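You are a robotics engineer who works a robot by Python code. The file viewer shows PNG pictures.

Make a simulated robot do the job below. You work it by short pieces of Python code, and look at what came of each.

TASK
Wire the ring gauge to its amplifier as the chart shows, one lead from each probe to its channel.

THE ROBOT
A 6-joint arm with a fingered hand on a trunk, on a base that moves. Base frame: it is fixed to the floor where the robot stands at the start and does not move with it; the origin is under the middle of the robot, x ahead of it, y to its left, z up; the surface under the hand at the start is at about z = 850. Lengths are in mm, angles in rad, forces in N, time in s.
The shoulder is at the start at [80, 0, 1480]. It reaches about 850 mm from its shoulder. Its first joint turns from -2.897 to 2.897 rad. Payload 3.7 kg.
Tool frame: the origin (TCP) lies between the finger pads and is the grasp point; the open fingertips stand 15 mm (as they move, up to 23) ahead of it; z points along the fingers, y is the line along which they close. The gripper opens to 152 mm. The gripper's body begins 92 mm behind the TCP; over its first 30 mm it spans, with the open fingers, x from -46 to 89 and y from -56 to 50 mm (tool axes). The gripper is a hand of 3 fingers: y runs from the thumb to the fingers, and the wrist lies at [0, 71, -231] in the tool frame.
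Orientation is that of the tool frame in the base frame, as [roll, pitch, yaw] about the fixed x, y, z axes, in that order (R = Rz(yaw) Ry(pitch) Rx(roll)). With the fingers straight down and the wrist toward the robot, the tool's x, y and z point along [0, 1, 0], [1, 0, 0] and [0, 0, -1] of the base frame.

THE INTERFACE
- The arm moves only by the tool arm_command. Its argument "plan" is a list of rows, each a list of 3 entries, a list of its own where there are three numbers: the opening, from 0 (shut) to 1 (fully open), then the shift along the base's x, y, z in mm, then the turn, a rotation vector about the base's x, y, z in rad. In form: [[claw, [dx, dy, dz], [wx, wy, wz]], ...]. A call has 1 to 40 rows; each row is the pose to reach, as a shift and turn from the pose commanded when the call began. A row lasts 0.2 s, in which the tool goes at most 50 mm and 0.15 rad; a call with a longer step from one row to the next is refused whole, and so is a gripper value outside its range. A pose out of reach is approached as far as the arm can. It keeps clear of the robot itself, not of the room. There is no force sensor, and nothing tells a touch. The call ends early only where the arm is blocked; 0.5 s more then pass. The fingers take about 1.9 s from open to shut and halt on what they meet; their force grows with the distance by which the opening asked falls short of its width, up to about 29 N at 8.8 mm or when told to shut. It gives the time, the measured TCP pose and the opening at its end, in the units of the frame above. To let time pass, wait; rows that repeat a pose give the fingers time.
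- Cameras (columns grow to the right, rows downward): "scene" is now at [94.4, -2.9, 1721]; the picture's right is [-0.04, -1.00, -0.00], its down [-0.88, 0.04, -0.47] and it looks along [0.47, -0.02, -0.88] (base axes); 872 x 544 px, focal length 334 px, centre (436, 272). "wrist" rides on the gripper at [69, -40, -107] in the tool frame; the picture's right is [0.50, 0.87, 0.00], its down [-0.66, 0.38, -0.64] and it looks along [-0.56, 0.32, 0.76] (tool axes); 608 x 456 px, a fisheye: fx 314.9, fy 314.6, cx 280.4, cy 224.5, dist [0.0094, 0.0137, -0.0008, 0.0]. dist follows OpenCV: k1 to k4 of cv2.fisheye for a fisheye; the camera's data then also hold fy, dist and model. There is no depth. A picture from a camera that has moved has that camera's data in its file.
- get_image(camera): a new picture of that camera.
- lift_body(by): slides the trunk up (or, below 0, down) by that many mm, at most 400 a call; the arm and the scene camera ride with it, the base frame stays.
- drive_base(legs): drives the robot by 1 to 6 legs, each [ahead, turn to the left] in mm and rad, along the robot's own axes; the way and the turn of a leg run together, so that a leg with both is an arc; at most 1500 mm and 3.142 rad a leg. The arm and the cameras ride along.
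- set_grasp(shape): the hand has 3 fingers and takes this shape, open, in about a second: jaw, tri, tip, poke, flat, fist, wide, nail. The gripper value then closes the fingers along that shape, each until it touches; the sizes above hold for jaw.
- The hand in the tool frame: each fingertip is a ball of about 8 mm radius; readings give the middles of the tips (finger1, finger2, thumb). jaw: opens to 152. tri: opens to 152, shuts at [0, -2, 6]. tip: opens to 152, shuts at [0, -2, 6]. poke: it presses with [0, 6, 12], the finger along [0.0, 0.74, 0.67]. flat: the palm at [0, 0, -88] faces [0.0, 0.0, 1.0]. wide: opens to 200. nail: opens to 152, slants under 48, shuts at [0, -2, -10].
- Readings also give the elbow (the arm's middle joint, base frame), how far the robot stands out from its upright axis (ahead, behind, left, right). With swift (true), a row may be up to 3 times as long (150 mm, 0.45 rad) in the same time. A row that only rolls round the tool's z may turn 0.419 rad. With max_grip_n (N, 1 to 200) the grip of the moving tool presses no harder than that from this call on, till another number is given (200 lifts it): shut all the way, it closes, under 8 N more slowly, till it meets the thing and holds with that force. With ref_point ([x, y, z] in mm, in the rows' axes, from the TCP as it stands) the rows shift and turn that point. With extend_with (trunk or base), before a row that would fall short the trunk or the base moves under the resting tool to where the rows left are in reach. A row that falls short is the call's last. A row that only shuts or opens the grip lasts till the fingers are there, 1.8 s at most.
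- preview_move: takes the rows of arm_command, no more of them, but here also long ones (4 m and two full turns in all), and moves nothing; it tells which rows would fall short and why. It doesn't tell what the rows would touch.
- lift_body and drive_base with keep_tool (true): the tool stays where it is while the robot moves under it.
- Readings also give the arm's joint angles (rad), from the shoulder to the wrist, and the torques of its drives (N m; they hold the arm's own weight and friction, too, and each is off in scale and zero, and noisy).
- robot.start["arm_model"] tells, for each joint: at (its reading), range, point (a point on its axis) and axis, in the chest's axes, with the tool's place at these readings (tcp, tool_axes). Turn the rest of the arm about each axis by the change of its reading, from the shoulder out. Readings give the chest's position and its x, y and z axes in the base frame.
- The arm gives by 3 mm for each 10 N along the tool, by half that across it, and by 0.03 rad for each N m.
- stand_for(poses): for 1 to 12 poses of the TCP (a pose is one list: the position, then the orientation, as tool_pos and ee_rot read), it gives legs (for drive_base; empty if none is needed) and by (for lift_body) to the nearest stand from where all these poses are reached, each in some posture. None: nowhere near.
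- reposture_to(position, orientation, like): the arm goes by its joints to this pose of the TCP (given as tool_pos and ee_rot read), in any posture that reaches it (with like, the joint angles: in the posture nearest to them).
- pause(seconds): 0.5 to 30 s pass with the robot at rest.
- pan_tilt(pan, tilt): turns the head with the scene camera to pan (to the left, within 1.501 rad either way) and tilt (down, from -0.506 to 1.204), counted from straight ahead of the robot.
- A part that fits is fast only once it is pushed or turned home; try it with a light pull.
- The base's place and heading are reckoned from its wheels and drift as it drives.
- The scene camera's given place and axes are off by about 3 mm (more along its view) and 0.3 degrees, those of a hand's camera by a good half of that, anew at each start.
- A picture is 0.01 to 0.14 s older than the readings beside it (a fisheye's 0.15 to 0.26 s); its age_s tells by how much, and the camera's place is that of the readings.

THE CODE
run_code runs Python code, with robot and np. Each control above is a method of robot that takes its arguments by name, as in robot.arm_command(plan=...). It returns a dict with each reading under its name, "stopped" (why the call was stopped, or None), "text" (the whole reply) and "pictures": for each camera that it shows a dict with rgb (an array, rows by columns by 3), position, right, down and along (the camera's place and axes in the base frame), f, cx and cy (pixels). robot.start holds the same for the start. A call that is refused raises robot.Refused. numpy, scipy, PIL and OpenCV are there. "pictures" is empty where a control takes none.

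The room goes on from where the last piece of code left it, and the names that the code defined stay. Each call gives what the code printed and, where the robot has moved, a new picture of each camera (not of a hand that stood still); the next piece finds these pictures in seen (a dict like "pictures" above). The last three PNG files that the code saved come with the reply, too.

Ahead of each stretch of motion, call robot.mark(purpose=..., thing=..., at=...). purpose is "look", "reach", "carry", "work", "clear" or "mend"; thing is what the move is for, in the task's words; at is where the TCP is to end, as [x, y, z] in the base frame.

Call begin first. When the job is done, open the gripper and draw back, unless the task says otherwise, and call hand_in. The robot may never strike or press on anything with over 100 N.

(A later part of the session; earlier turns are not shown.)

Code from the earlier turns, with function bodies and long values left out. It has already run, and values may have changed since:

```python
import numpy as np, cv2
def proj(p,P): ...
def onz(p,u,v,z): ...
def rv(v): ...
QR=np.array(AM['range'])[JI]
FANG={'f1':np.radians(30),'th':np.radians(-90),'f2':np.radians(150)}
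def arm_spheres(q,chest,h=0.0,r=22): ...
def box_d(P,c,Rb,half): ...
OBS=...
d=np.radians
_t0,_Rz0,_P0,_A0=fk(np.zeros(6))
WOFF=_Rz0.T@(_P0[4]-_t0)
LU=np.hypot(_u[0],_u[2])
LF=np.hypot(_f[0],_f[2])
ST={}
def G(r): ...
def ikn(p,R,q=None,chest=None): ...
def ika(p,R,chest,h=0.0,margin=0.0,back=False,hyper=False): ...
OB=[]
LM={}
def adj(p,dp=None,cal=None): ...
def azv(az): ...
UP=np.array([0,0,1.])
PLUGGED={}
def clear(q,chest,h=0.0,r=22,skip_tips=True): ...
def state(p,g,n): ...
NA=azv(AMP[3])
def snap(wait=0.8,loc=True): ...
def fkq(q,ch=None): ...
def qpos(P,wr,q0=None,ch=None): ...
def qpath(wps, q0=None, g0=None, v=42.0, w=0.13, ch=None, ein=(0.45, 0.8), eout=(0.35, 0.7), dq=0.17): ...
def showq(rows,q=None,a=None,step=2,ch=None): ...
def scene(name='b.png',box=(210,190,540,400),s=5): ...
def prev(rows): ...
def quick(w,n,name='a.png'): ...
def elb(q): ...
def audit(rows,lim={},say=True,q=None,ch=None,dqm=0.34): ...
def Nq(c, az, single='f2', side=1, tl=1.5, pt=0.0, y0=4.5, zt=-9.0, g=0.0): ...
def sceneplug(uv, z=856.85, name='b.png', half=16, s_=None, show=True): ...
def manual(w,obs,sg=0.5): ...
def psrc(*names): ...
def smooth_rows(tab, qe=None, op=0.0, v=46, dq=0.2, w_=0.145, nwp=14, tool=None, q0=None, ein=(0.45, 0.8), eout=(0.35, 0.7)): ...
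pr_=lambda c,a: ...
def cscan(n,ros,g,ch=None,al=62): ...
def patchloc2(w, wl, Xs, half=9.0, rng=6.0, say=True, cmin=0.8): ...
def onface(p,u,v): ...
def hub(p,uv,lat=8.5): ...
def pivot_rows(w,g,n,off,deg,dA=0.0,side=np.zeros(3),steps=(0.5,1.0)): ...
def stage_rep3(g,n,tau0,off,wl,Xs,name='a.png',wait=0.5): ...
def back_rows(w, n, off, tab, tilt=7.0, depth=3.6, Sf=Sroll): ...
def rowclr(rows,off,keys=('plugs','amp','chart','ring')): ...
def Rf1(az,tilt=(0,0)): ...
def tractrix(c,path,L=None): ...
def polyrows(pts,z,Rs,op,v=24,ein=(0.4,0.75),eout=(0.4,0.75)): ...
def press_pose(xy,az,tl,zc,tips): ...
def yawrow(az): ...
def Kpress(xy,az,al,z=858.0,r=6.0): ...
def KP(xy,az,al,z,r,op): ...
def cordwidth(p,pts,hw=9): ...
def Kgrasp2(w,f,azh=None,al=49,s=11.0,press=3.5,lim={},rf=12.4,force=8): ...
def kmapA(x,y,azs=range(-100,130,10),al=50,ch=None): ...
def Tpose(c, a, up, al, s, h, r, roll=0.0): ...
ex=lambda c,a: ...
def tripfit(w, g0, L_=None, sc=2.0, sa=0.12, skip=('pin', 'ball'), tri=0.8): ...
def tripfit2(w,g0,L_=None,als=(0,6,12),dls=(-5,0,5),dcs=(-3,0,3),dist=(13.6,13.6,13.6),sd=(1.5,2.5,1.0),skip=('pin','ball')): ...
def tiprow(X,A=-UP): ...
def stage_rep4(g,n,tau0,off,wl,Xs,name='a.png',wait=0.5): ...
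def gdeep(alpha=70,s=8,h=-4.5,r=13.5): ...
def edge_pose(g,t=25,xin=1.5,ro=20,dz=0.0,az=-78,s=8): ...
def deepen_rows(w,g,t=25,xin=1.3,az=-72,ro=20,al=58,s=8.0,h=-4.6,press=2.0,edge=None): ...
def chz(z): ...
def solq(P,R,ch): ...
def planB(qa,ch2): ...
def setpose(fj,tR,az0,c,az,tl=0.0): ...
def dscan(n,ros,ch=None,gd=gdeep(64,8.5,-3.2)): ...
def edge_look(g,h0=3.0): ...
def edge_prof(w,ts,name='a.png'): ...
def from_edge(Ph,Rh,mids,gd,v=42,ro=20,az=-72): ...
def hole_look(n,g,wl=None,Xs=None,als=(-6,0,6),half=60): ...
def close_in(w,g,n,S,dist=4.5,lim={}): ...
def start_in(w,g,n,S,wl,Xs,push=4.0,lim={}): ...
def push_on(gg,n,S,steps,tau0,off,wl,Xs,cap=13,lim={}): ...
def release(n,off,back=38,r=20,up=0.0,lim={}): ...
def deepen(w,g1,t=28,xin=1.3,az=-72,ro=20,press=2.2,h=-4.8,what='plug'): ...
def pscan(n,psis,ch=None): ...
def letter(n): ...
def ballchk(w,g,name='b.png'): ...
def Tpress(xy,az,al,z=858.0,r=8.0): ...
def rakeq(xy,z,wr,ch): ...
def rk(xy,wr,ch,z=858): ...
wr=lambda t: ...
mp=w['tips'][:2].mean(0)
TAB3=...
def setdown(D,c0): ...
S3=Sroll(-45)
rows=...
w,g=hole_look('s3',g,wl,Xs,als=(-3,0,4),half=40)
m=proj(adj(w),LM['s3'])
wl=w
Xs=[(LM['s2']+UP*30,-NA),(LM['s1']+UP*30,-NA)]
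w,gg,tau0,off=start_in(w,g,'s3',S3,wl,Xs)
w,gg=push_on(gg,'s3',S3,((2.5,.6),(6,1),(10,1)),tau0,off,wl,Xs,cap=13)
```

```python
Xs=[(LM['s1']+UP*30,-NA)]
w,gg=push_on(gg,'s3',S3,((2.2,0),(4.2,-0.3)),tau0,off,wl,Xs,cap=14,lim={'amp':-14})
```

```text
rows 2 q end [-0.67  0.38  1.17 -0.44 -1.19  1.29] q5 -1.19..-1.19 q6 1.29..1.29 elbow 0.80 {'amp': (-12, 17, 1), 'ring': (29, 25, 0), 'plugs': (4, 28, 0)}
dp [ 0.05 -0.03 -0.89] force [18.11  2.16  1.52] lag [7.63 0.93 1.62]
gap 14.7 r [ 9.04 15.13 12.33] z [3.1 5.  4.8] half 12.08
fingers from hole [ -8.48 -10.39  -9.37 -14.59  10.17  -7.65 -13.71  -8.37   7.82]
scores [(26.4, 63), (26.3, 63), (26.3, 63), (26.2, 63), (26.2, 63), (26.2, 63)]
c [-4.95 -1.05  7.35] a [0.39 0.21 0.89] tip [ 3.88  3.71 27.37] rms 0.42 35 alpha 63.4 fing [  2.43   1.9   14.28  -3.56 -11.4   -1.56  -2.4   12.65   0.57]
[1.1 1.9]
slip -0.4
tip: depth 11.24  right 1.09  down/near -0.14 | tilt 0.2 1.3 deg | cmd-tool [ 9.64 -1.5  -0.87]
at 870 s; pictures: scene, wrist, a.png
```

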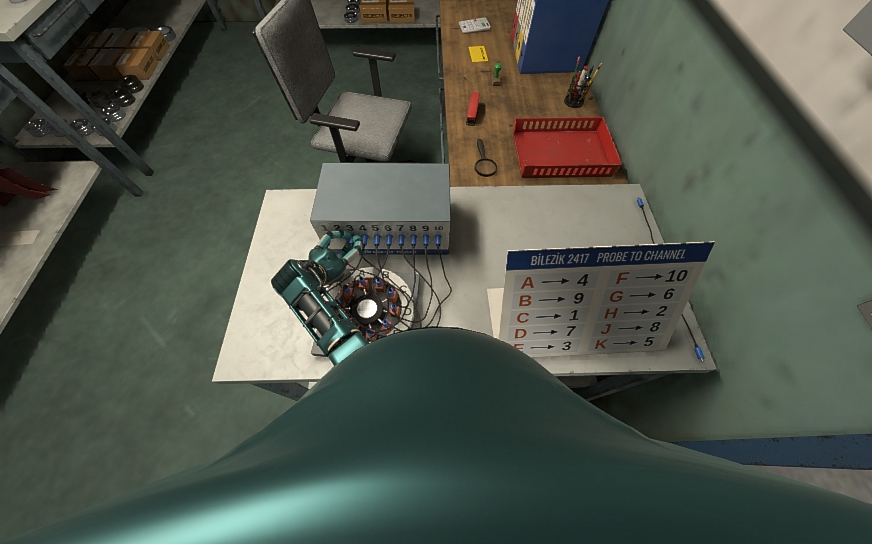

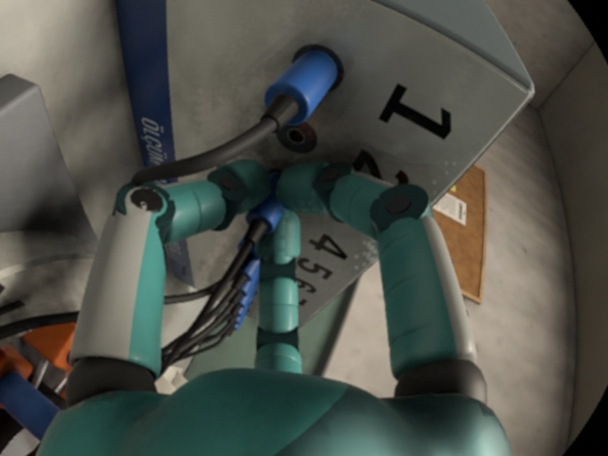

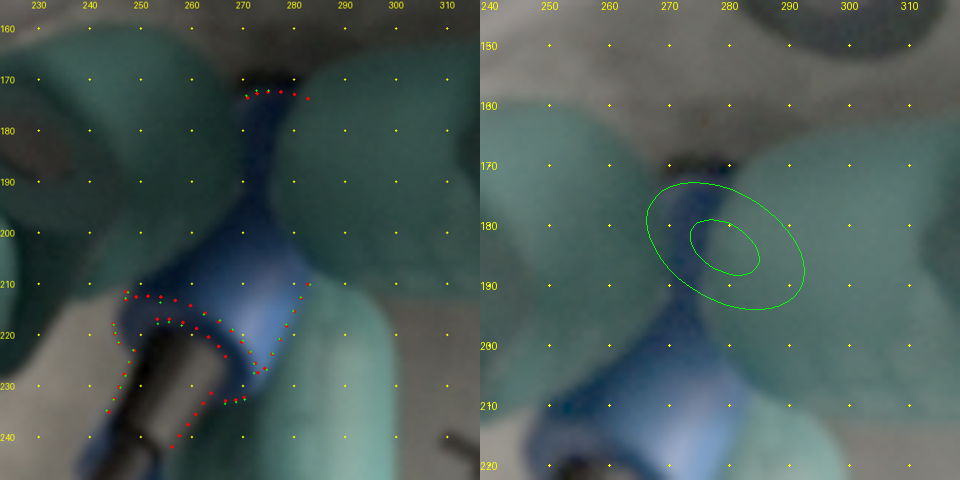

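```python
release('s3',off*0.5,back=38,r=19,up=6,lim={'amp':-14})
w=snap(); print([o[1] for o in OB if o[0] is w]); hh=quick(w,'s3'); print(ST['cp'])
```

```text
rows 5 q end [-0.78  0.29  1.39 -0.46 -1.35  1.33] q5 -1.35..-1.20 q6 1.29..1.33 elbow 0.71 {'amp': (-9, 17, 0), 'ring': (20, 24, 3), 'plugs': (4, 28, 0)}
['s2']
s3: tip depth 9.3 right 0.0 down 0.1; tilt right 0.6 down 1.8; rms 0.36 n 52 [0.8 1. ]
[610.5  288.51 967.69]
at 871 s; pictures: scene, wrist, a.png
```

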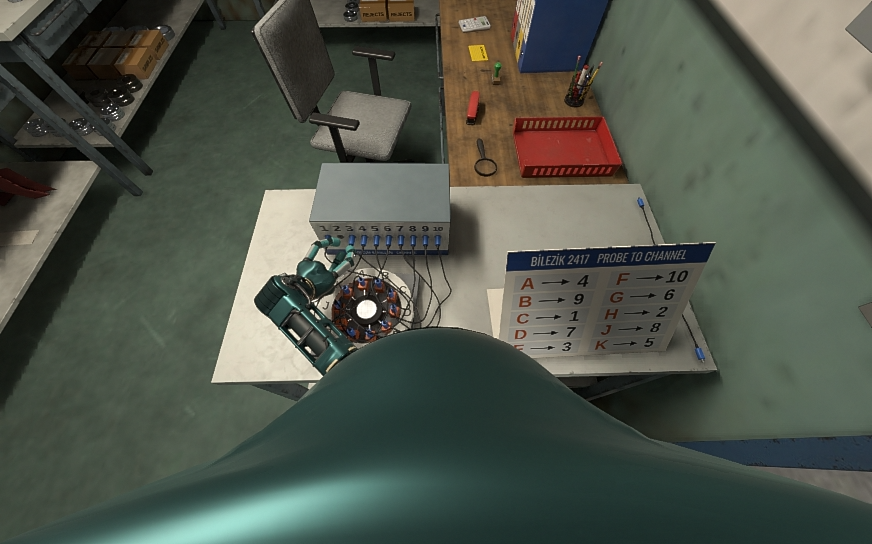

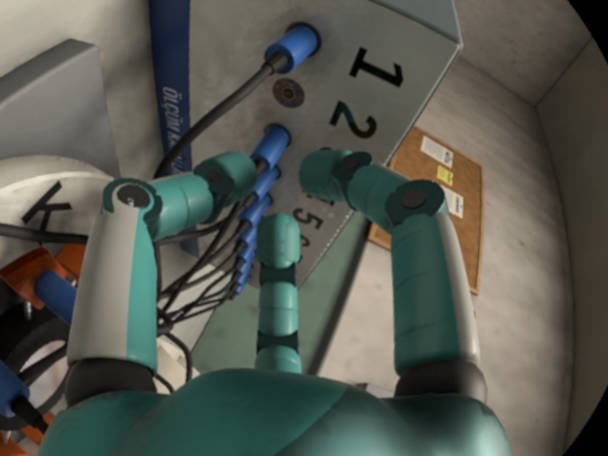

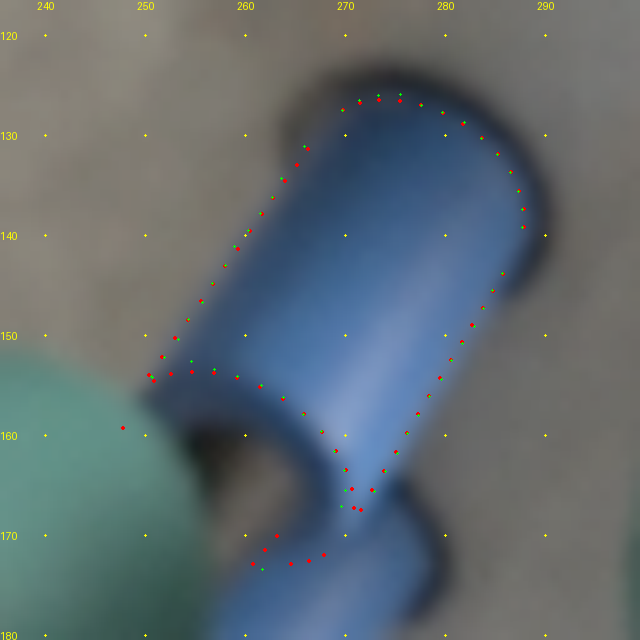

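```python
PLUGGED['s3']=(LM['s3'].copy(),-NA.copy())
quick(w,'s1','c.png')
s_=scene('b.png',box=(600,180,760,400),s=6)
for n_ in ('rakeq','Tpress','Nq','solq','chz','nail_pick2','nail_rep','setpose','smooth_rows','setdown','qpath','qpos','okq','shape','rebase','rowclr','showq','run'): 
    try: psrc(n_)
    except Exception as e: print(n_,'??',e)
```

```text
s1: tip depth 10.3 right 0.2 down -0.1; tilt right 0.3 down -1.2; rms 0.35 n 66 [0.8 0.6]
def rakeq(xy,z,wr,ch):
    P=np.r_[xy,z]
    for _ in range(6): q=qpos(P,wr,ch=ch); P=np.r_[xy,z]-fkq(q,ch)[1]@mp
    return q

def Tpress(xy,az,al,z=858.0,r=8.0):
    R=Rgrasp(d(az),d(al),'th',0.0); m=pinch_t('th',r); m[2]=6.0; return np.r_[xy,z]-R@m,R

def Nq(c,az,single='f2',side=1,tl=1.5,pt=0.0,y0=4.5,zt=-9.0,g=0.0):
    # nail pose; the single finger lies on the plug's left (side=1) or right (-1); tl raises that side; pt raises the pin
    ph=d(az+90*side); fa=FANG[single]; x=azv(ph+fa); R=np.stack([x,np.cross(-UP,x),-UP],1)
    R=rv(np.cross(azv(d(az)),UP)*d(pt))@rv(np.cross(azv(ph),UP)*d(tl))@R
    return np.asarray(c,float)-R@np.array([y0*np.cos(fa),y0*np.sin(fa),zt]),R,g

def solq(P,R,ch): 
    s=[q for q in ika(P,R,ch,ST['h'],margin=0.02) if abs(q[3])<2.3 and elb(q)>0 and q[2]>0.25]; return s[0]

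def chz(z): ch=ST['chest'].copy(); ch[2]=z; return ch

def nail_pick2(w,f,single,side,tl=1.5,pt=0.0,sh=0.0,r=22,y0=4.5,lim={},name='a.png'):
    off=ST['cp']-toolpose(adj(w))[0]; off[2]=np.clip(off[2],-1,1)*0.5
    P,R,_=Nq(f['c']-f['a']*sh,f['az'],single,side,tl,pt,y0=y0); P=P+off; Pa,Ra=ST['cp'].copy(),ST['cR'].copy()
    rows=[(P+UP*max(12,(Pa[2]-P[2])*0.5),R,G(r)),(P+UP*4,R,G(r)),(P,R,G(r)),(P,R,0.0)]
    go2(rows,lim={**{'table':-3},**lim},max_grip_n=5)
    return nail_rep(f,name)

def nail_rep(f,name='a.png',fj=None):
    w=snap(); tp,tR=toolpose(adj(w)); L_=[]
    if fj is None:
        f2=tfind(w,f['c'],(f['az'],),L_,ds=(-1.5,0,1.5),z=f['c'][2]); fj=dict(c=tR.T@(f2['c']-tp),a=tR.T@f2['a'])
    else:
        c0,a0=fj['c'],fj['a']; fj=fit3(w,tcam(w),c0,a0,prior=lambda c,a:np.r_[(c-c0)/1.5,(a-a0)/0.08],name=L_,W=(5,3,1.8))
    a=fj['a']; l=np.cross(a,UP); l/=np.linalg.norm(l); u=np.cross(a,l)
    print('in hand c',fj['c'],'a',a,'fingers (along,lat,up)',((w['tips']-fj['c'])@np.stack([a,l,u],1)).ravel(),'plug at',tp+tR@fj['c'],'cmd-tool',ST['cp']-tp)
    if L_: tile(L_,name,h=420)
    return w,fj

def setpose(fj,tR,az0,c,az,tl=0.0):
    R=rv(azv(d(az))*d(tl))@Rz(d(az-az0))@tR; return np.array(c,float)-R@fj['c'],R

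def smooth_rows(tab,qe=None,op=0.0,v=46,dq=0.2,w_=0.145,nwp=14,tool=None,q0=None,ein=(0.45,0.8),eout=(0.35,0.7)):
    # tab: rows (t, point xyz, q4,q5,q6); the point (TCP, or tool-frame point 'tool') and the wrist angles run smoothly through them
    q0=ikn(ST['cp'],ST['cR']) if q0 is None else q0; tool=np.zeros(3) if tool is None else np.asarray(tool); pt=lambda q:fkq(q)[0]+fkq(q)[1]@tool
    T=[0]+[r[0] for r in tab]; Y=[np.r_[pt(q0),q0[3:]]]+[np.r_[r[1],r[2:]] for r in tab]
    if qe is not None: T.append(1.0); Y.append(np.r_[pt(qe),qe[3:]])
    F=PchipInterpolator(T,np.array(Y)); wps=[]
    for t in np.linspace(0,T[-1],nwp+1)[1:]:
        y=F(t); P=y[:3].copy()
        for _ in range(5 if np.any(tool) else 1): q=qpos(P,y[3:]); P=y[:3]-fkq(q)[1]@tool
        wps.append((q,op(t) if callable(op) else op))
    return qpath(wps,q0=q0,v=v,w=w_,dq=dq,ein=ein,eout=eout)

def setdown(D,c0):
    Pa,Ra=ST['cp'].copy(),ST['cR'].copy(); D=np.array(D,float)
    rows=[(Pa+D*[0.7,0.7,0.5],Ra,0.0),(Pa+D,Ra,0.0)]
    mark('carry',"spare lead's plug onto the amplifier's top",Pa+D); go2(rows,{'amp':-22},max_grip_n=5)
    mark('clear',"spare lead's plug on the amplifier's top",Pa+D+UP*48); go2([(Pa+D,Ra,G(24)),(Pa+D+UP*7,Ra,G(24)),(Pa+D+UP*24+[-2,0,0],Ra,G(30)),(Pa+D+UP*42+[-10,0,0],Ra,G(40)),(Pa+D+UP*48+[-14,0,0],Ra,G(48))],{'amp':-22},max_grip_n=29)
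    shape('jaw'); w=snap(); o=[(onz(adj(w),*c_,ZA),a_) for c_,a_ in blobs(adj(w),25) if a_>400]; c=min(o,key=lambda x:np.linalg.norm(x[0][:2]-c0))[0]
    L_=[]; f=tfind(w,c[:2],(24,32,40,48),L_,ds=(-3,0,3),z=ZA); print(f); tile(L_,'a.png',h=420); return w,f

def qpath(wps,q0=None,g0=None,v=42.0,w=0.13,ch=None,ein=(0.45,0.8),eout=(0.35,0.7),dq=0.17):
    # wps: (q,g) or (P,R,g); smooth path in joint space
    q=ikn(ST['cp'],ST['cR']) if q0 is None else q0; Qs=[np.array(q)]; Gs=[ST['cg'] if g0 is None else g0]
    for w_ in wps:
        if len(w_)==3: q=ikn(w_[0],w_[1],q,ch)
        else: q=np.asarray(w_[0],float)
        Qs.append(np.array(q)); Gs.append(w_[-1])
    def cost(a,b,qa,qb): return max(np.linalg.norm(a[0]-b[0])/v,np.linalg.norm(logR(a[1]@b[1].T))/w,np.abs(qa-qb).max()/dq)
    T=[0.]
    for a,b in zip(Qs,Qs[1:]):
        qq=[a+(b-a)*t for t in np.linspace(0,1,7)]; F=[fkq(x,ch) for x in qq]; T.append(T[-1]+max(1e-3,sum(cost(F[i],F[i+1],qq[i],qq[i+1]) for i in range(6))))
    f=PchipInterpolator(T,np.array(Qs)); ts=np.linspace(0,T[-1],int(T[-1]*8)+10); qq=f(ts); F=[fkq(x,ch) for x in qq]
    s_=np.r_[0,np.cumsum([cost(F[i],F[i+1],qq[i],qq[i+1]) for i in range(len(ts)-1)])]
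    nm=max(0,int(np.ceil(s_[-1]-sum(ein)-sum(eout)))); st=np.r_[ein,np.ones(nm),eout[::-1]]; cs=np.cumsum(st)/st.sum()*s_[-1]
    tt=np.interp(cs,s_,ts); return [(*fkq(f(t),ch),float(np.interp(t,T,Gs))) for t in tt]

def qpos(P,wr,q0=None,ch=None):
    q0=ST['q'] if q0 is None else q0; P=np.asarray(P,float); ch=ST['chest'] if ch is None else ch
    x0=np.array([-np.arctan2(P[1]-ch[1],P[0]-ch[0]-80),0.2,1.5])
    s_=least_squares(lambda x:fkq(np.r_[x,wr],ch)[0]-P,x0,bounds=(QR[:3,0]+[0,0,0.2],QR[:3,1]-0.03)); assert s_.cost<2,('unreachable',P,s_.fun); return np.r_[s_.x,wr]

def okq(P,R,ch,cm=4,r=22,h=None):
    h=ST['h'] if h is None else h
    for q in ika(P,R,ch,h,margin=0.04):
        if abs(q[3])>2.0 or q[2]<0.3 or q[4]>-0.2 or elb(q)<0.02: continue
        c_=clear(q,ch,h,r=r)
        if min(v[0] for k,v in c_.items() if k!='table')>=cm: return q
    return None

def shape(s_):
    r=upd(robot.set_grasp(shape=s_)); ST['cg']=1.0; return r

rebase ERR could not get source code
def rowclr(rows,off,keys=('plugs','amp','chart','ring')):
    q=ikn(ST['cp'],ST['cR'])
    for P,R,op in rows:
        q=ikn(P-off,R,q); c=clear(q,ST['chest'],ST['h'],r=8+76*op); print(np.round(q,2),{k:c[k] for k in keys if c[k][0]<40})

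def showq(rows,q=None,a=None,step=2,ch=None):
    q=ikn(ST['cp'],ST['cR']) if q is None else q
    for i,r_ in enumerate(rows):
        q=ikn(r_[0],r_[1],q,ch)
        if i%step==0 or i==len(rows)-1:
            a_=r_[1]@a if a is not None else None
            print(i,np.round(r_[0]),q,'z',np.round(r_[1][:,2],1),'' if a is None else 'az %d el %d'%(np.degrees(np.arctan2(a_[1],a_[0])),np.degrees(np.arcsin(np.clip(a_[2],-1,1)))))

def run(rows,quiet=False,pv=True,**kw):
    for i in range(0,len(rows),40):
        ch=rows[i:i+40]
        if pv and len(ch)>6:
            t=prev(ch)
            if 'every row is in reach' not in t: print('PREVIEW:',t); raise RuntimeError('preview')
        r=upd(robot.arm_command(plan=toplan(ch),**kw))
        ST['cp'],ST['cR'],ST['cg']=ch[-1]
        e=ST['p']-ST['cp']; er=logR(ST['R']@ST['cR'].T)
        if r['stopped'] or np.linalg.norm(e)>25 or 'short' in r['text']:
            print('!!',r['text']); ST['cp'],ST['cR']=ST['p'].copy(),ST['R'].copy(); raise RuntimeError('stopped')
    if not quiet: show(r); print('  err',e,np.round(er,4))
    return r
at 871 s; pictures: c.png, b.png
```

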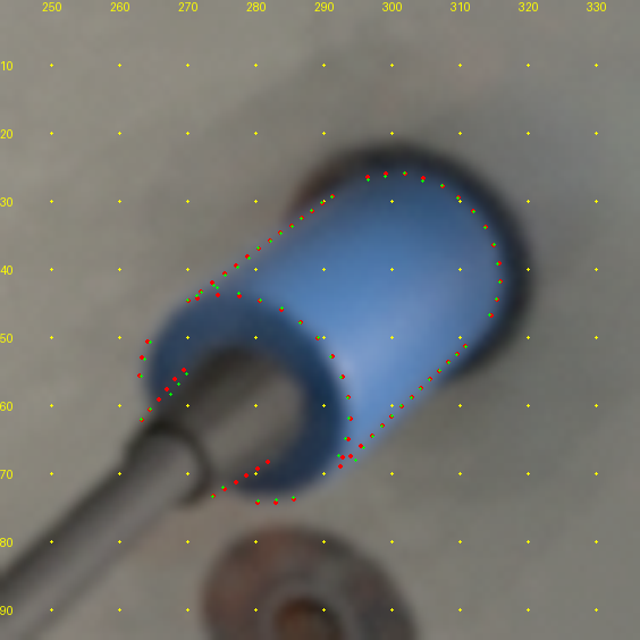

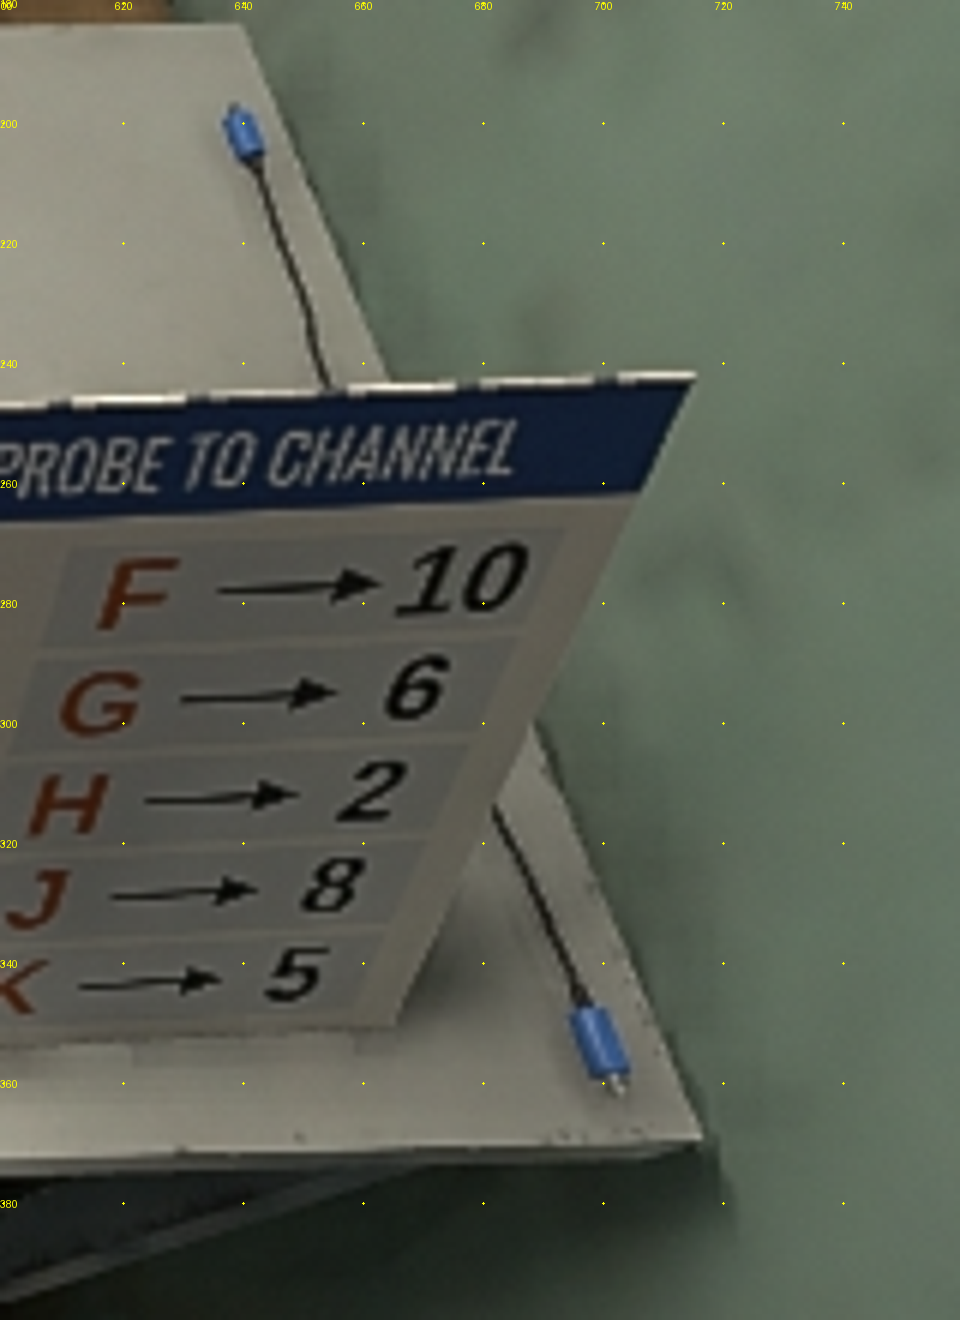

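```python
for nm,uv,z in [('FR corner',(716.3,369),850),('right edge',(689,300),850),('right edge',(664,243),850),('BR corner',(640,183.7),850),('front edge',(620,371.8),850),('chart BR',(665.5,350.2),852),('chart TR',(715,241.7),1112),
  ('cord',(682,314.5),852),('cord',(690,331),852),('cord',(695,342.5),853),('plug rear',(697.3,348.2),856.85),('plug front',(701.2,358),856.85),('pin',(702.8,361.5),856.85),('cord',(654,243),852),('cord',(650,231),852),('far plug',(640,201.5),856.85)]:
    print(nm,np.round(onz(s_,*uv,z),1))
c10,az10,_=sceneplug((699,353),s_=s_)
print(ST['chest'],ST['h'],ST['q'],mp,FANG)
print(OBS['wall'],OBS['chart'],OBS['table'])
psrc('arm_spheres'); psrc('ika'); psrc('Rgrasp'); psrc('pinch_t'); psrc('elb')
print(TAB3)
```

```text
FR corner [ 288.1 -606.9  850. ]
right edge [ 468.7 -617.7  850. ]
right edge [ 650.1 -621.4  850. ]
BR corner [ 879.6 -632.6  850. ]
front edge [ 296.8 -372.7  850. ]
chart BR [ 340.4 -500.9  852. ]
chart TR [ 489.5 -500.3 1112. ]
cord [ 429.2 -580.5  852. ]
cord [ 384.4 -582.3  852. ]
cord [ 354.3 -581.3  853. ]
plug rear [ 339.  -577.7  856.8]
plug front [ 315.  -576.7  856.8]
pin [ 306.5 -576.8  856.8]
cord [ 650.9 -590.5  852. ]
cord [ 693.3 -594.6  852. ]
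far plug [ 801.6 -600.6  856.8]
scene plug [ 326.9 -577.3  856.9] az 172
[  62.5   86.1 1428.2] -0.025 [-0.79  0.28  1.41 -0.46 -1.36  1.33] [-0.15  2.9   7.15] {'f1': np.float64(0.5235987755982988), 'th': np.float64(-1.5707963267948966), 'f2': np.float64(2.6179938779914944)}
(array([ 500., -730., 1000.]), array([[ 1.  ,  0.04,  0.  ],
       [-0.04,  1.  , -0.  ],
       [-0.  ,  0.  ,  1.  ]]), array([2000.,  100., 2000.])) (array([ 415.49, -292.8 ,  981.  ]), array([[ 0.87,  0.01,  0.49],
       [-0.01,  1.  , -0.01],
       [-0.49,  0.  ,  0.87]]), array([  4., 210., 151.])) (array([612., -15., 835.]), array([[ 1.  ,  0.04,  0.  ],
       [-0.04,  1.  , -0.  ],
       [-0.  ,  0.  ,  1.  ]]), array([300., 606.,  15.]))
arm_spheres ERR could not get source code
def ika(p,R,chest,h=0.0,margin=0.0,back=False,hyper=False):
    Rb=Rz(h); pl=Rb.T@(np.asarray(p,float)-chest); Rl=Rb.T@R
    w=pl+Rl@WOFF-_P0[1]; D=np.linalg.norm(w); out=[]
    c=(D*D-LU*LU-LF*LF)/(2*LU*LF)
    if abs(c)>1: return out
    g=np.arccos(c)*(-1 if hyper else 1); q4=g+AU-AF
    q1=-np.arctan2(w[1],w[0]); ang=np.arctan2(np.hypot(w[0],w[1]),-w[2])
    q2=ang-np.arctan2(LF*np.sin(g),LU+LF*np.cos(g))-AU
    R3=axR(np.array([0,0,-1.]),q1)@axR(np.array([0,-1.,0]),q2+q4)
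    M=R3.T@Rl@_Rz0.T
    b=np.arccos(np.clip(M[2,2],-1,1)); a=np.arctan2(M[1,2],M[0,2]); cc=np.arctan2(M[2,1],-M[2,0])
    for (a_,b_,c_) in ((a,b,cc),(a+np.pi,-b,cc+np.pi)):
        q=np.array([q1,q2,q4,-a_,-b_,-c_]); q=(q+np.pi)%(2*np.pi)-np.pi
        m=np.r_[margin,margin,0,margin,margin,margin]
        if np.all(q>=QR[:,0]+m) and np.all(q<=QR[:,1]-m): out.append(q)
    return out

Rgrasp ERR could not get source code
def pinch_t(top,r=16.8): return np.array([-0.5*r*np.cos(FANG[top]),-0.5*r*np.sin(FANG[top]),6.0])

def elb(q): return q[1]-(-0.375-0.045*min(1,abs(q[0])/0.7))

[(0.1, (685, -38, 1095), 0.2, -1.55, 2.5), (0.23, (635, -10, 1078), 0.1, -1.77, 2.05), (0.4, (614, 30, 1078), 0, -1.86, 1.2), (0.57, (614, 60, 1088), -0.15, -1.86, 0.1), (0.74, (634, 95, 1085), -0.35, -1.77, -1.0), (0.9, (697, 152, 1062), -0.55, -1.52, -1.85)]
at 871 s; pictures: none, as the robot has not moved
```

```python
q=np.array([0.,0.2,1.5,0,-1.3,0.]); P_,R_=fkq(q)
for r_ in (8,22):
    S=arm_spheres(q,ST['chest'],ST['h'],r_); L_=(S[:,:3]-P_)@R_
    print('r',r_)
    for i,(l,rr) in enumerate(zip(L_,S[:,3])):
        if r_==8 or 17<=i<32: print(i,np.round(l),rr,end=' | ')
    print()
print(QR)
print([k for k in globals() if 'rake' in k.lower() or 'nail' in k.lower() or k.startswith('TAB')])
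```

```text
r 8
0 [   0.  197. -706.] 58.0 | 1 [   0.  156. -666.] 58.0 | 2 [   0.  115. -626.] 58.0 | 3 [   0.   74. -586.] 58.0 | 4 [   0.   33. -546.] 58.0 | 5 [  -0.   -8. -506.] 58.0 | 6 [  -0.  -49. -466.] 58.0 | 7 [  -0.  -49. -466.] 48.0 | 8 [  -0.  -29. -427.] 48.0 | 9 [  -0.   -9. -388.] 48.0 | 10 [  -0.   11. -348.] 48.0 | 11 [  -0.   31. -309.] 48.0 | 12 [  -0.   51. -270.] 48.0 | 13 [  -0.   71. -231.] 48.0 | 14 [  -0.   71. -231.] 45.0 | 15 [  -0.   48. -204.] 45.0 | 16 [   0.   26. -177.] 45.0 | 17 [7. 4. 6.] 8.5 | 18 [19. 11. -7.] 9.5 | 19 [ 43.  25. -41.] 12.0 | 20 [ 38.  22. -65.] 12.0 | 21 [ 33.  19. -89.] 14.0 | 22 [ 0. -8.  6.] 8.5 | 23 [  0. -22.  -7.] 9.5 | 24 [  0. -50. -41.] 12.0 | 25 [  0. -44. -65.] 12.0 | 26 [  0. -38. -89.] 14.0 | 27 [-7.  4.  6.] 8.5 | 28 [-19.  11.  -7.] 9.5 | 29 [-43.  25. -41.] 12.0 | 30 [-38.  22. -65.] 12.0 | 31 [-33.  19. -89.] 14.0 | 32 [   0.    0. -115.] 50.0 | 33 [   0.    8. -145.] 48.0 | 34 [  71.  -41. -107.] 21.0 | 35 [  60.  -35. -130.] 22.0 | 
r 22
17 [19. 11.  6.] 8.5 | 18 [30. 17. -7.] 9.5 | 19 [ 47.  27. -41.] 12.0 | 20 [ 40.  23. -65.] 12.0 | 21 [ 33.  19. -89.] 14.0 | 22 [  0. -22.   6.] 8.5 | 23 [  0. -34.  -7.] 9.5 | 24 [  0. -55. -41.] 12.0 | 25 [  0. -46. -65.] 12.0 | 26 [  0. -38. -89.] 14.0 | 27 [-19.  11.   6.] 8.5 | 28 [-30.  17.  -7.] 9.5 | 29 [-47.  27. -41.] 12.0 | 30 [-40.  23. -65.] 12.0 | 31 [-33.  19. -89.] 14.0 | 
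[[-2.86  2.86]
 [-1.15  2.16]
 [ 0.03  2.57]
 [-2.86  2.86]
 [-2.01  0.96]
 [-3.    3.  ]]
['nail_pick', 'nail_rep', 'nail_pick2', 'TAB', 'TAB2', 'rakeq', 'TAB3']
at 871 s; pictures: none, as the robot has not moved
```

```python
ch12=chz(1200)
def segd(X,a,b):
    a=np.array(a,float); b=np.array(b,float); t=np.clip((X-a)@(b-a)/((b-a)@(b-a)),0,1); return np.linalg.norm(X-a-t[:,None]*(b-a),axis=1)
TIPS8=np.array([[7,4,6],[0,-8,6],[-7,4,6.]])
def leanR(A,ph,rho):
    z=-(azv(d(A))*np.sin(d(ph))+UP*np.cos(d(ph))); y=azv(d(A))*np.cos(d(ph))-UP*np.sin(d(ph)); y=rv(z*d(rho))@y
    return np.stack([np.cross(y,z),y,z],1)
def rakeP(R,x,y,z=857.5):
    T=TIPS8@R.T; lo=T[:,2].min(); low=T[T[:,2]<lo+2.5]
    return np.array([x-low[:,0].mean(),y-low[:,1].max(),z-lo])
res=[]
for x in (365,380):
  for A in (110,125,140,155):
    for ph in (25,32,39,46,53):
      for rho in range(-120,121,20):
        R=leanR(A,ph,rho); o=[]
        for y in (-591,-553):
            P=rakeP(R,x,y); s=[q for q in ika(P,R,ch12,ST['h'],margin=0.04) if abs(q[3])<2.4 and elb(q)>0 and q[2]>0.25]
            if not s: break
            c_=clear(s[0],ch12,ST['h'],r=8); S=arm_spheres(s[0],ch12,ST['h'],8); tb=(S[[18,23,28,19,24,29],2]-S[[18,23,28,19,24,29],3]).min()-850
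            pl=(segd(S[:,:3],(320,-577,856.85),(334,-577.6,856.85))-S[:,3]-7.5).min()
            o.append((c_['wall'][0]-6,c_['chart'][0],tb,pl,s[0]))
        if len(o)==2: res.append((min(o[0][0],o[1][1]-12,o[0][2]*3,o[0][3]*2),x,A,ph,rho,o[0][0],o[1][1],round(o[0][2],1),round(o[0][3],1),np.round(o[0][4],2)))
res.sort(key=lambda r:-r[0])
for r_ in res[:25]: print(r_)
```

```text
(-13, 365, 125, 32, 60, -13, 2, np.float64(1.7), np.float64(3.9), array([ 1.2 ,  0.9 ,  0.91, -0.5 , -0.85, -2.03]))
(-13, 365, 125, 39, -60, -8, -1, np.float64(-0.6), np.float64(3.2), array([ 1.42,  1.06,  0.49,  1.14, -1.16,  1.1 ]))
(-13, 365, 125, 39, 60, -8, -1, np.float64(-0.6), np.float64(3.4), array([ 1.21,  0.8 ,  1.04, -0.51, -0.77, -1.97]))
(-13, 365, 140, 46, 80, -12, -1, np.float64(-2.3), np.float64(3.1), array([ 1.29,  0.79,  1.04, -0.22, -0.75, -1.98]))
(-14, 365, 140, 46, 60, -12, -2, np.float64(-2.9), np.float64(-0.5), array([ 1.32,  0.75,  1.06,  0.04, -0.55, -2.47]))
(-16, 365, 140, 39, 80, -16, 2, np.float64(-0.0), np.float64(3.3), array([ 1.27,  0.87,  0.94, -0.28, -0.83, -2.01]))
(-16, 380, 140, 39, 60, -16, -4, np.float64(-0.6), np.float64(9.1), array([ 1.27,  0.84,  0.97, -0.08, -0.64, -2.42]))
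(-17, 365, 125, 25, 80, -12, -5, np.float64(4.4), np.float64(9.2), array([ 1.17,  1.24,  0.26, -0.7 , -0.92, -1.55]))
(-17, 365, 140, 32, 100, -11, -5, np.float64(3.5), np.float64(8.6), array([ 1.23,  1.1 ,  0.57, -0.45, -1.02, -1.65]))
(-17, 365, 140, 39, 60, -17, -2, np.float64(-0.6), np.float64(-0.4), array([ 1.3 ,  0.82,  1.  , -0.04, -0.66, -2.47]))
(-17, 365, 140, 46, 20, -12, -5, np.float64(-0.6), np.float64(-1.3), array([ 1.39,  0.75,  0.97,  1.13, -0.55,  2.28]))
(-17, 365, 140, 53, 20, -6, -5, np.float64(-2.6), np.float64(-3.1), array([ 1.41,  0.71,  0.95,  1.46, -0.52,  1.98]))
(-17, 365, 155, 46, 120, -12, -5, np.float64(2.2), np.float64(9.8), array([ 1.34,  1.06,  0.6 , -0.09, -0.96, -1.7 ]))
(-18, 365, 110, 25, 40, -16, -6, np.float64(4.3), np.float64(4.8), array([ 1.15,  0.99,  0.74, -0.64, -0.85, -2.09]))
(-18, 365, 110, 25, 60, -11, -6, np.float64(4.0), np.float64(9.0), array([ 1.13,  1.14,  0.45, -0.81, -0.97, -1.63]))
(-18, 365, 140, 39, 100, -9, -6, np.float64(1.5), np.float64(7.8), array([ 1.26,  0.96,  0.82, -0.37, -1.02, -1.66]))
(-18, 365, 155, 53, 120, -12, -6, np.float64(0.4), np.float64(9.3), array([ 1.37,  0.97,  0.72,  0.03, -0.92, -1.73]))
(-19, 365, 125, 25, 60, -19, 6, np.float64(4.0), np.float64(4.7), array([ 1.19,  1.03,  0.7 , -0.52, -0.88, -2.05]))
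(-19, 365, 125, 32, 40, -14, -7, np.float64(2.2), np.float64(0.5), array([ 1.23,  0.84,  1.  , -0.25, -0.69, -2.5 ]))
(-19, 365, 125, 32, 80, -7, -7, np.float64(2.2), np.float64(8.4), array([ 1.18,  0.99,  0.76, -0.62, -1.02, -1.66]))
(-19, 365, 125, 53, -20, 9, -7, np.float64(-2.7), np.float64(7.2), array([ 1.41,  0.71,  0.95,  1.5 , -0.7 ,  1.41]))
(-19, 365, 125, 53, 100, 9, -7, np.float64(-2.6), np.float64(7.3), array([ 1.21,  0.76,  1.08, -0.57, -1.02, -1.24]))
(-19, 365, 140, 32, 80, -19, 5, np.float64(2.2), np.float64(4.0), array([ 1.25,  0.98,  0.79, -0.34, -0.89, -2.02]))
(-19, 380, 125, 25, 60, -18, -7, np.float64(4.0), np.float64(19.3), array([ 1.16,  1.07,  0.61, -0.56, -0.85, -1.99]))
(-19, 380, 125, 39, 0, -11, -7, np.float64(3.8), np.float64(5.2), array([ 1.31,  0.78,  0.98,  0.78, -0.54,  2.36]))
at 871 s; pictures: none, as the robot has not moved
```

```python
def downR(xaz):
    x=azv(d(xaz)); return np.stack([x,np.cross(-UP,x),-UP],1)
F2=np.array([-73,42,6.])
def pushpose(x,y,xaz,z=860.0,lean=0):
    R=downR(xaz); R=rv(np.cross(UP,azv(d(xaz+30)))*d(lean))@R; return np.array([x,y,z])-R@F2,R
S=arm_spheres(q,ST['chest'],ST['h'],84); print(np.round((S[27:32,:3]-P_)@R_))
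for cz in (1200,1240,1280,1320):
    ch=chz(cz); print('chest',cz)
    for xaz in (105,115,125):
        o=[]
        for y in (-596,-560):
            P,R=pushpose(330,y,xaz); s=[q for q in ika(P,R,ch,ST['h'],margin=0.04) if abs(q[3])<2.4 and elb(q)>0 and q[2]>0.25]
            if not s: o.append('--'); continue
            c_=clear(s[0],ch,ST['h'],r=84); o.append((np.round(s[0],2),c_['wall'],c_['chart']))
        print('  push',xaz,o)
    for az in (150,165,180):
        P,R,_=Nq((328,-547,856.85),az,'th',1,2,y0=3.9); s=[q for q in ika(P,R,ch,ST['h'],margin=0.04) if abs(q[3])<2.4 and elb(q)>0 and q[2]>0.25]
        if s: c_=clear(s[0],ch,ST['h'],r=22); print('  pick',az,np.round(s[0],2),c_['wall'],c_['chart'])
        else: print('  pick',az,'--')
```

```text
[[-73.  42.   6.]
 [-71.  41.  -7.]
 [-62.  36. -41.]
 [-48.  28. -65.]
 [-33.  19. -89.]]
chest 1200
  push 105 ['--', '--']
  push 115 ['--', (array([ 1.23,  1.2 ,  0.45, -0.69, -1.55, -1.72]), (54, 27), (50, 28))]
  push 125 ['--', (array([ 1.26,  1.18,  0.5 , -0.66, -1.45, -1.89]), (36, 22), (50, 28))]
  pick 150 --
  pick 165 [ 1.19  1.15  0.49 -0.46 -1.06 -2.41] (15, 24) (15, 30)
  pick 180 [ 1.22  1.07  0.68 -0.25 -1.05 -2.77] (14, 24) (4, 29)
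chest 1240
  push 105 ['--', '--']
  push 115 ['--', '--']
  push 125 ['--', '--']
  pick 150 --
  pick 165 --
  pick 180 [ 1.22  1.08  0.49 -0.28 -0.88 -2.71] (14, 24) (4, 29)
chest 1280
  push 105 ['--', '--']
  push 115 ['--', '--']
  push 125 ['--', '--']
  pick 150 --
  pick 165 --
  pick 180 --
chest 1320
  push 105 ['--', '--']
  push 115 ['--', '--']
  push 125 ['--', '--']
  pick 150 --
  pick 165 --
  pick 180 --
at 871 s; pictures: none, as the robot has not moved
```

```python
print(LU,LF,_P0[1],WOFF)
for cz in (1100,1130,1160,1180):
    ch=chz(cz); print('chest',cz)
    for xaz,ln in ((115,0),(125,0),(115,8),(125,8),(132,8)):
        o=[]
        for y in (-596,-560):
            P,R=pushpose(330,y,xaz,lean=ln); s=[q for q in ika(P,R,ch,ST['h'],margin=0.04) if abs(q[3])<2.4 and elb(q)>0 and q[2]>0.25]
            if not s: o.append('--'); continue
            c_=clear(s[0],ch,ST['h'],r=84); o.append((np.round(s[0],2),c_['wall'],c_['chart']))
        print('  push',xaz,ln,o,np.round(P+R@[73,42,6]))
    for az in (145,155,165):
        P,R,_=Nq((328,-547,856.85),az,'th',1,2,y0=3.9); s=[q for q in ika(P,R,ch,ST['h'],margin=0.04) if abs(q[3])<2.4 and elb(q)>0 and q[2]>0.25]
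        if s: c_=clear(s[0],ch,ST['h'],r=22); print('  pick',az,np.round(s[0],2),c_['wall'],c_['chart'])
        else: print('  pick',az,'--')
print(ST['r']['text'])
```

```text
343.058209285237 264.0439888445022 [80.09  0.2   0.1 ] [  -0.04   70.71 -230.54]
chest 1100
  push 115 0 ['--', (array([ 1.23,  1.29,  0.64, -0.71, -1.77, -1.9 ]), (55, 27), (50, 28))] [ 268. -428.  860.]
  push 125 0 ['--', (array([ 1.26,  1.27,  0.68, -0.66, -1.66, -2.05]), (36, 22), (50, 28))] [ 246. -440.  860.]
  push 115 8 [(array([ 1.28,  1.36,  0.44, -0.6 , -1.56, -1.77]), (19, 27), (58, 17)), (array([ 1.27,  1.14,  0.95, -0.62, -1.81, -1.92]), (55, 27), (49, 28))] [ 269. -428.  842.]
  push 125 8 [(array([ 1.31,  1.42,  0.3 , -0.55, -1.39, -1.9 ]), (-1, 22), (79, 17)), (array([ 1.3 ,  1.15,  0.93, -0.55, -1.7 , -2.07]), (35, 22), (50, 28))] [ 247. -441.  842.]
  push 132 8 ['--', (array([ 1.32,  1.16,  0.89, -0.49, -1.62, -2.17]), (18, 22), (50, 28))] [ 233. -452.  842.]
  pick 145 --
  pick 155 [ 1.17  1.29  0.56 -0.52 -1.33 -2.34] (18, 24) (19, 18)
  pick 165 [ 1.19  1.22  0.72 -0.41 -1.33 -2.55] (15, 24) (15, 30)
chest 1130
  push 115 0 ['--', (array([ 1.23,  1.24,  0.63, -0.7 , -1.72, -1.86]), (55, 27), (50, 28))] [ 268. -428.  860.]
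  push 125 0 ['--', (array([ 1.26,  1.23,  0.66, -0.66, -1.62, -2.02]), (36, 22), (50, 28))] [ 246. -440.  860.]
  push 115 8 [(array([ 1.28,  1.33,  0.38, -0.6 , -1.49, -1.72]), (19, 27), (58, 17)), (array([ 1.27,  1.09,  0.94, -0.61, -1.76, -1.89]), (55, 27), (49, 28))] [ 269. -428.  842.]
  push 125 8 ['--', (array([ 1.3 ,  1.1 ,  0.91, -0.54, -1.65, -2.04]), (35, 22), (50, 28))] [ 247. -441.  842.]
  push 132 8 ['--', (array([ 1.32,  1.12,  0.87, -0.49, -1.56, -2.14]), (18, 22), (50, 28))] [ 233. -452.  842.]
  pick 145 --
  pick 155 [ 1.17  1.26  0.52 -0.53 -1.26 -2.3 ] (18, 24) (19, 18)
  pick 165 [ 1.19  1.18  0.69 -0.42 -1.26 -2.52] (15, 24) (15, 30)
chest 1160
  push 115 0 ['--', (array([ 1.23,  1.21,  0.58, -0.7 , -1.66, -1.81]), (55, 27), (50, 28))] [ 268. -428.  860.]
  push 125 0 ['--', (array([ 1.26,  1.2 ,  0.62, -0.66, -1.56, -1.97]), (36, 22), (50, 28))] [ 246. -440.  860.]
  push 115 8 ['--', (array([ 1.27,  1.05,  0.91, -0.61, -1.7 , -1.85]), (54, 27), (49, 28))] [ 269. -428.  842.]
  push 125 8 ['--', (array([ 1.3 ,  1.06,  0.88, -0.54, -1.59, -2.  ]), (35, 22), (50, 28))] [ 247. -441.  842.]
  push 132 8 ['--', (array([ 1.32,  1.08,  0.84, -0.49, -1.5 , -2.1 ]), (18, 22), (50, 28))] [ 233. -452.  842.]
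  pick 145 --
  pick 155 [ 1.17  1.25  0.42 -0.56 -1.17 -2.24] (18, 24) (19, 18)
  pick 165 [ 1.19  1.15  0.63 -0.43 -1.19 -2.48] (15, 24) (15, 30)
chest 1180
  push 115 0 ['--', (array([ 1.23,  1.2 ,  0.53, -0.69, -1.61, -1.77]), (54, 27), (50, 28))] [ 268. -428.  860.]
  push 125 0 ['--', (array([ 1.26,  1.18,  0.57, -0.66, -1.51, -1.94]), (36, 22), (50, 28))] [ 246. -440.  860.]
  push 115 8 ['--', (array([ 1.27,  1.03,  0.88, -0.6 , -1.66, -1.82]), (54, 27), (49, 28))] [ 269. -428.  842.]
  push 125 8 ['--', (array([ 1.3 ,  1.04,  0.85, -0.54, -1.54, -1.97]), (35, 22), (50, 28))] [ 247. -441.  842.]
  push 132 8 ['--', (array([ 1.32,  1.06,  0.81, -0.49, -1.45, -2.08]), (18, 22), (50, 28))] [ 233. -452.  842.]
  pick 145 --
  pick 155 --
  pick 165 [ 1.19  1.15  0.58 -0.44 -1.13 -2.45] (15, 24) (15, 30)
clock: 871.3
tool_pos: [610.4, 288.8, 967.1]
ee_rot: [1.911, -0.195, 1.08]
finger_gap: 21.0
shape: jaw
fingertips: [[16.9, 10.1, 7.0], [-16.9, 9.4, 5.7], [-0.1, -18.7, 6.5]]
joint angles: [-0.789, 0.281, 0.0, 1.414, -0.456, -1.36, 1.33]
joint torques: [1.14, 13.37, -0.74, 6.08, -0.9, 0.62, 0.02]
elbow: [236.1, 171.1, 1113.1]
joints allow a turn about the tool's z of: [1.222, -1.745]
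trunk travel left (down, up): [-790.0, 50.0]
robot x, y, heading: [65.1, 84.0, -0.025]
stands out: [567.0, 268.0, 361.0, 304.0]
chest position: [62.5, 86.1, 1428.2]
chest axes: [[0.9997, -0.0237, 0.0001], [0.0237, 0.9997, 0.0], [-0.0001, 0.0, 1.0]]
head pan, tilt: [-0.042, 1.079]
at 871 s; pictures: none, as the robot has not moved
```

```python
CZ=1135; ch=chz(CZ)
def pushpose(x,y,xaz,z=860.0,lean=0,laz=130):
    R=downR(xaz); R=rv(np.cross(UP,azv(d(laz)))*d(lean))@R; return np.array([x,y,z])-R@F2,R
for xaz,ln,laz in ((112,14,130),(116,14,130),(116,14,115),(120,14,110),(120,16,120)):
    o=[]
    for y in (-596,-560):
        P,R=pushpose(330,y,xaz,lean=ln,laz=laz); s=[q for q in ika(P,R,ch,ST['h'],margin=0.04) if abs(q[3])<2.4 and elb(q)>0 and q[2]>0.25]
        if not s: o.append('--'); continue
        c_=clear(s[0],ch,ST['h'],r=84,skip_tips=False); S=arm_spheres(s[0],ch,ST['h'],84); cT,RT,hT=OBS['table']; tb=(box_d(S[17:27,:3],cT,RT,hT)-S[17:27,3]).min()
        o.append((np.round(s[0],2),c_['wall'],c_['chart'],round(tb)))
    print('push',xaz,ln,laz,o,np.round(P+R@[73,42,6]),np.round(P+R@[0,-84,6]))
```

```text
push 112 14 130 [(array([ 1.28,  1.12,  0.81, -0.59, -1.61, -1.73]), (19, 27), (51, 18), 7), (array([ 1.26,  0.97,  1.13, -0.61, -1.77, -1.82]), (55, 27), (48, 28), 8)] [ 278. -428.  826.] [ 188. -542.  834.]
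push 116 14 130 [(array([ 1.29,  1.11,  0.82, -0.58, -1.57, -1.79]), (19, 27), (60, 18), 16), (array([ 1.27,  0.97,  1.14, -0.59, -1.72, -1.88]), (54, 27), (48, 28), 17)] [ 269. -432.  826.] [ 187. -552.  835.]
push 116 14 115 [(array([ 1.27,  1.09,  0.86, -0.65, -1.57, -1.79]), (19, 27), (60, 18), 17), (array([ 1.25,  0.95,  1.17, -0.66, -1.71, -1.88]), (54, 27), (47, 29), 18)] [ 268. -433.  825.] [ 186. -552.  843.]
push 120 14 110 [(array([ 1.27,  1.08,  0.88, -0.66, -1.53, -1.85]), (11, 22), (69, 18), 26), (array([ 1.25,  0.95,  1.18, -0.67, -1.67, -1.94]), (47, 22), (47, 29), 27)] [ 258. -438.  825.] [ 185. -561.  848.]
push 120 16 120 [(array([ 1.29,  1.05,  0.93, -0.6 , -1.52, -1.85]), (10, 22), (70, 18), 24), (array([ 1.27,  0.92,  1.21, -0.61, -1.66, -1.92]), (46, 22), (47, 28), 26)] [ 260. -438.  820.] [ 186. -562.  840.]
at 871 s; pictures: none, as the robot has not moved
```

```python
DZ=ST['chest'][2]-CZ
Pl,Rl=pushpose(328,-570,116,z=912,lean=14,laz=120); ql=solq(Pl,Rl,chz(CZ)); print(np.round(Pl),np.round(ql,2),clear(ql,chz(CZ),ST['h'],r=84))
q0=ikn(ST['cp'],ST['cR']); wr=lambda t:tuple(q0[3:]+(ql[3:]-q0[3:])*t)
TAB4=[(0.07,(602,290,1015),*wr(0.02)),(0.25,(560,200,1130),*wr(0.18)),(0.5,(480,-40,1205),*wr(0.47)),(0.78,(370,-330,1215),*wr(0.78))]
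rows=smooth_rows(TAB4,ql,op=lambda t:float(np.interp(t,[0,0.15,0.7,1],[G(19),G(19),1,1])),nwp=20,v=48)
showq(rows); audit(rows,{'chart':25}); print(prev(rows)[:300])
```

```text
[ 259. -523.  899.] [ 1.27  1.07  1.12 -0.64 -1.77 -1.92] {'amp': (412, 4), 'chart': (65, 17), 'gauge': (264, 2), 'wall': (44, 27), 'table': (70, 19), 'stand': (146, 6), 'ring': (289, 1), 'plugs': (302, 1)}
Traceback (most recent call last):
  File "code623", line 5, in <module>
    rows=smooth_rows(TAB4,ql,op=lambda t:float(np.interp(t,[0,0.15,0.7,1],[G(19),G(19),1,1])),nwp=20,v=48)
  File "code302", line 9, in smooth_rows
    for _ in range(5 if np.any(tool) else 1): q=qpos(P,y[3:]); P=y[:3]-fkq(q)[1]@tool
                                                ~~~~^^^^^^^^^
  File "code127", line 8, in qpos
    s_=least_squares(lambda x:fkq(np.r_[x,wr],ch)[0]-P,x0,bounds=(QR[:3,0]+[0,0,0.2],QR[:3,1]-0.03)); assert s_.cost<2,('unreachable',P,s_.fun); return np.r_[s_.x,wr]
                                                                                                             ^^^^^^^^^
AssertionError: ('unreachable', array([ 514.41,   64.81, 1186.26]), array([ 17.82,  -0.93, -11.6 ]))
at 871 s; pictures: none, as the robot has not moved
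```

```python
q1_=qpos((602,290,1020),q0[3:]+(ql[3:]-q0[3:])*0.015); print(np.round(q0,2),np.round(q1_,2))
qa_=np.array([-0.42,0.55,1.75,-0.5,-1.55,0.62]); qb_=np.array([0.45,0.92,1.5,-0.57,-1.7,-0.65])
rows=qpath([(q1_,G(19)),(qa_,0.45),(qb_,1.0),(ql,1.0)],v=48,w=0.145,dq=0.2)
showq(rows); audit(rows,{'chart':25}); print(prev(rows)[:300])
```

```text
[-0.79  0.29  1.41 -0.46 -1.36  1.33] [-0.8   0.19  1.67 -0.47 -1.37  1.29]
0 [607. 290. 983.] [-0.8   0.25  1.5  -0.46 -1.36  1.32] z [ 0.9 -0.4 -0.3] 
2 [ 625.  289. 1055.] [-0.76  0.24  1.71 -0.47 -1.4   1.17] z [ 0.9 -0.3 -0.2] 
4 [ 680.  262. 1126.] [-0.65  0.36  1.74 -0.48 -1.46  0.97] z [ 0.9 -0.3 -0.1] 
6 [ 727.  216. 1192.] [-0.52  0.48  1.75 -0.49 -1.52  0.77] z [ 0.9 -0.3 -0. ] 
8 [ 764.  151. 1248.] [-0.37  0.58  1.75 -0.5  -1.56  0.55] z [ 0.9 -0.4  0. ] 
10 [ 789.   69. 1286.] [-0.21  0.67  1.72 -0.52 -1.6   0.3 ] z [ 0.9 -0.4  0. ] 
12 [ 799.  -22. 1309.] [-0.05  0.75  1.68 -0.53 -1.63  0.06] z [ 0.9 -0.4  0. ] 
14 [ 792. -115. 1319.] [ 0.12  0.81  1.62 -0.54 -1.66 -0.17] z [ 0.9 -0.5 -0.1] 
16 [ 768. -205. 1319.] [ 0.28  0.87  1.56 -0.56 -1.68 -0.4 ] z [ 0.9 -0.5 -0.2] 
18 [ 728. -289. 1310.] [ 0.43  0.92  1.51 -0.57 -1.7  -0.62] z [ 0.8 -0.5 -0.3] 
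20 [ 672. -364. 1296.] [ 0.58  0.95  1.45 -0.58 -1.71 -0.85] z [ 0.7 -0.6 -0.4] 
22 [ 604. -426. 1280.] [ 0.73  0.99  1.39 -0.59 -1.73 -1.07] z [ 0.6 -0.6 -0.5] 
24 [ 526. -475. 1261.] [ 0.87  1.02  1.33 -0.61 -1.74 -1.29] z [ 0.5 -0.5 -0.7] 
26 [ 441. -508. 1240.] [ 1.    1.04  1.26 -0.62 -1.76 -1.5 ] z [ 0.4 -0.5 -0.8] 
28 [ 351. -524. 1218.] [ 1.13  1.06  1.19 -0.63 -1.76 -1.71] z [ 0.2 -0.4 -0.9] 
30 [ 274. -525. 1197.] [ 1.24  1.07  1.13 -0.64 -1.77 -1.89] z [ 0.1 -0.2 -1. ] 
31 [ 259. -524. 1193.] [ 1.27  1.07  1.12 -0.64 -1.77 -1.92] z [ 0.1 -0.2 -1. ] 
rows 32 q end [ 1.27  1.07  1.12 -0.64 -1.77 -1.92] q5 -1.77..-1.36 q6 -1.92..1.32 elbow 0.62 {'plugs': (29, 22, 0)}
every row is in reach
fingertips at the last pose, as now bent (base frame): [[261.0, -505.0, 1183.0], [276.0, -535.0, 1192.0], [242.0, -533.0, 1188.0]]
at 871 s; pictures: scene, wrist
```

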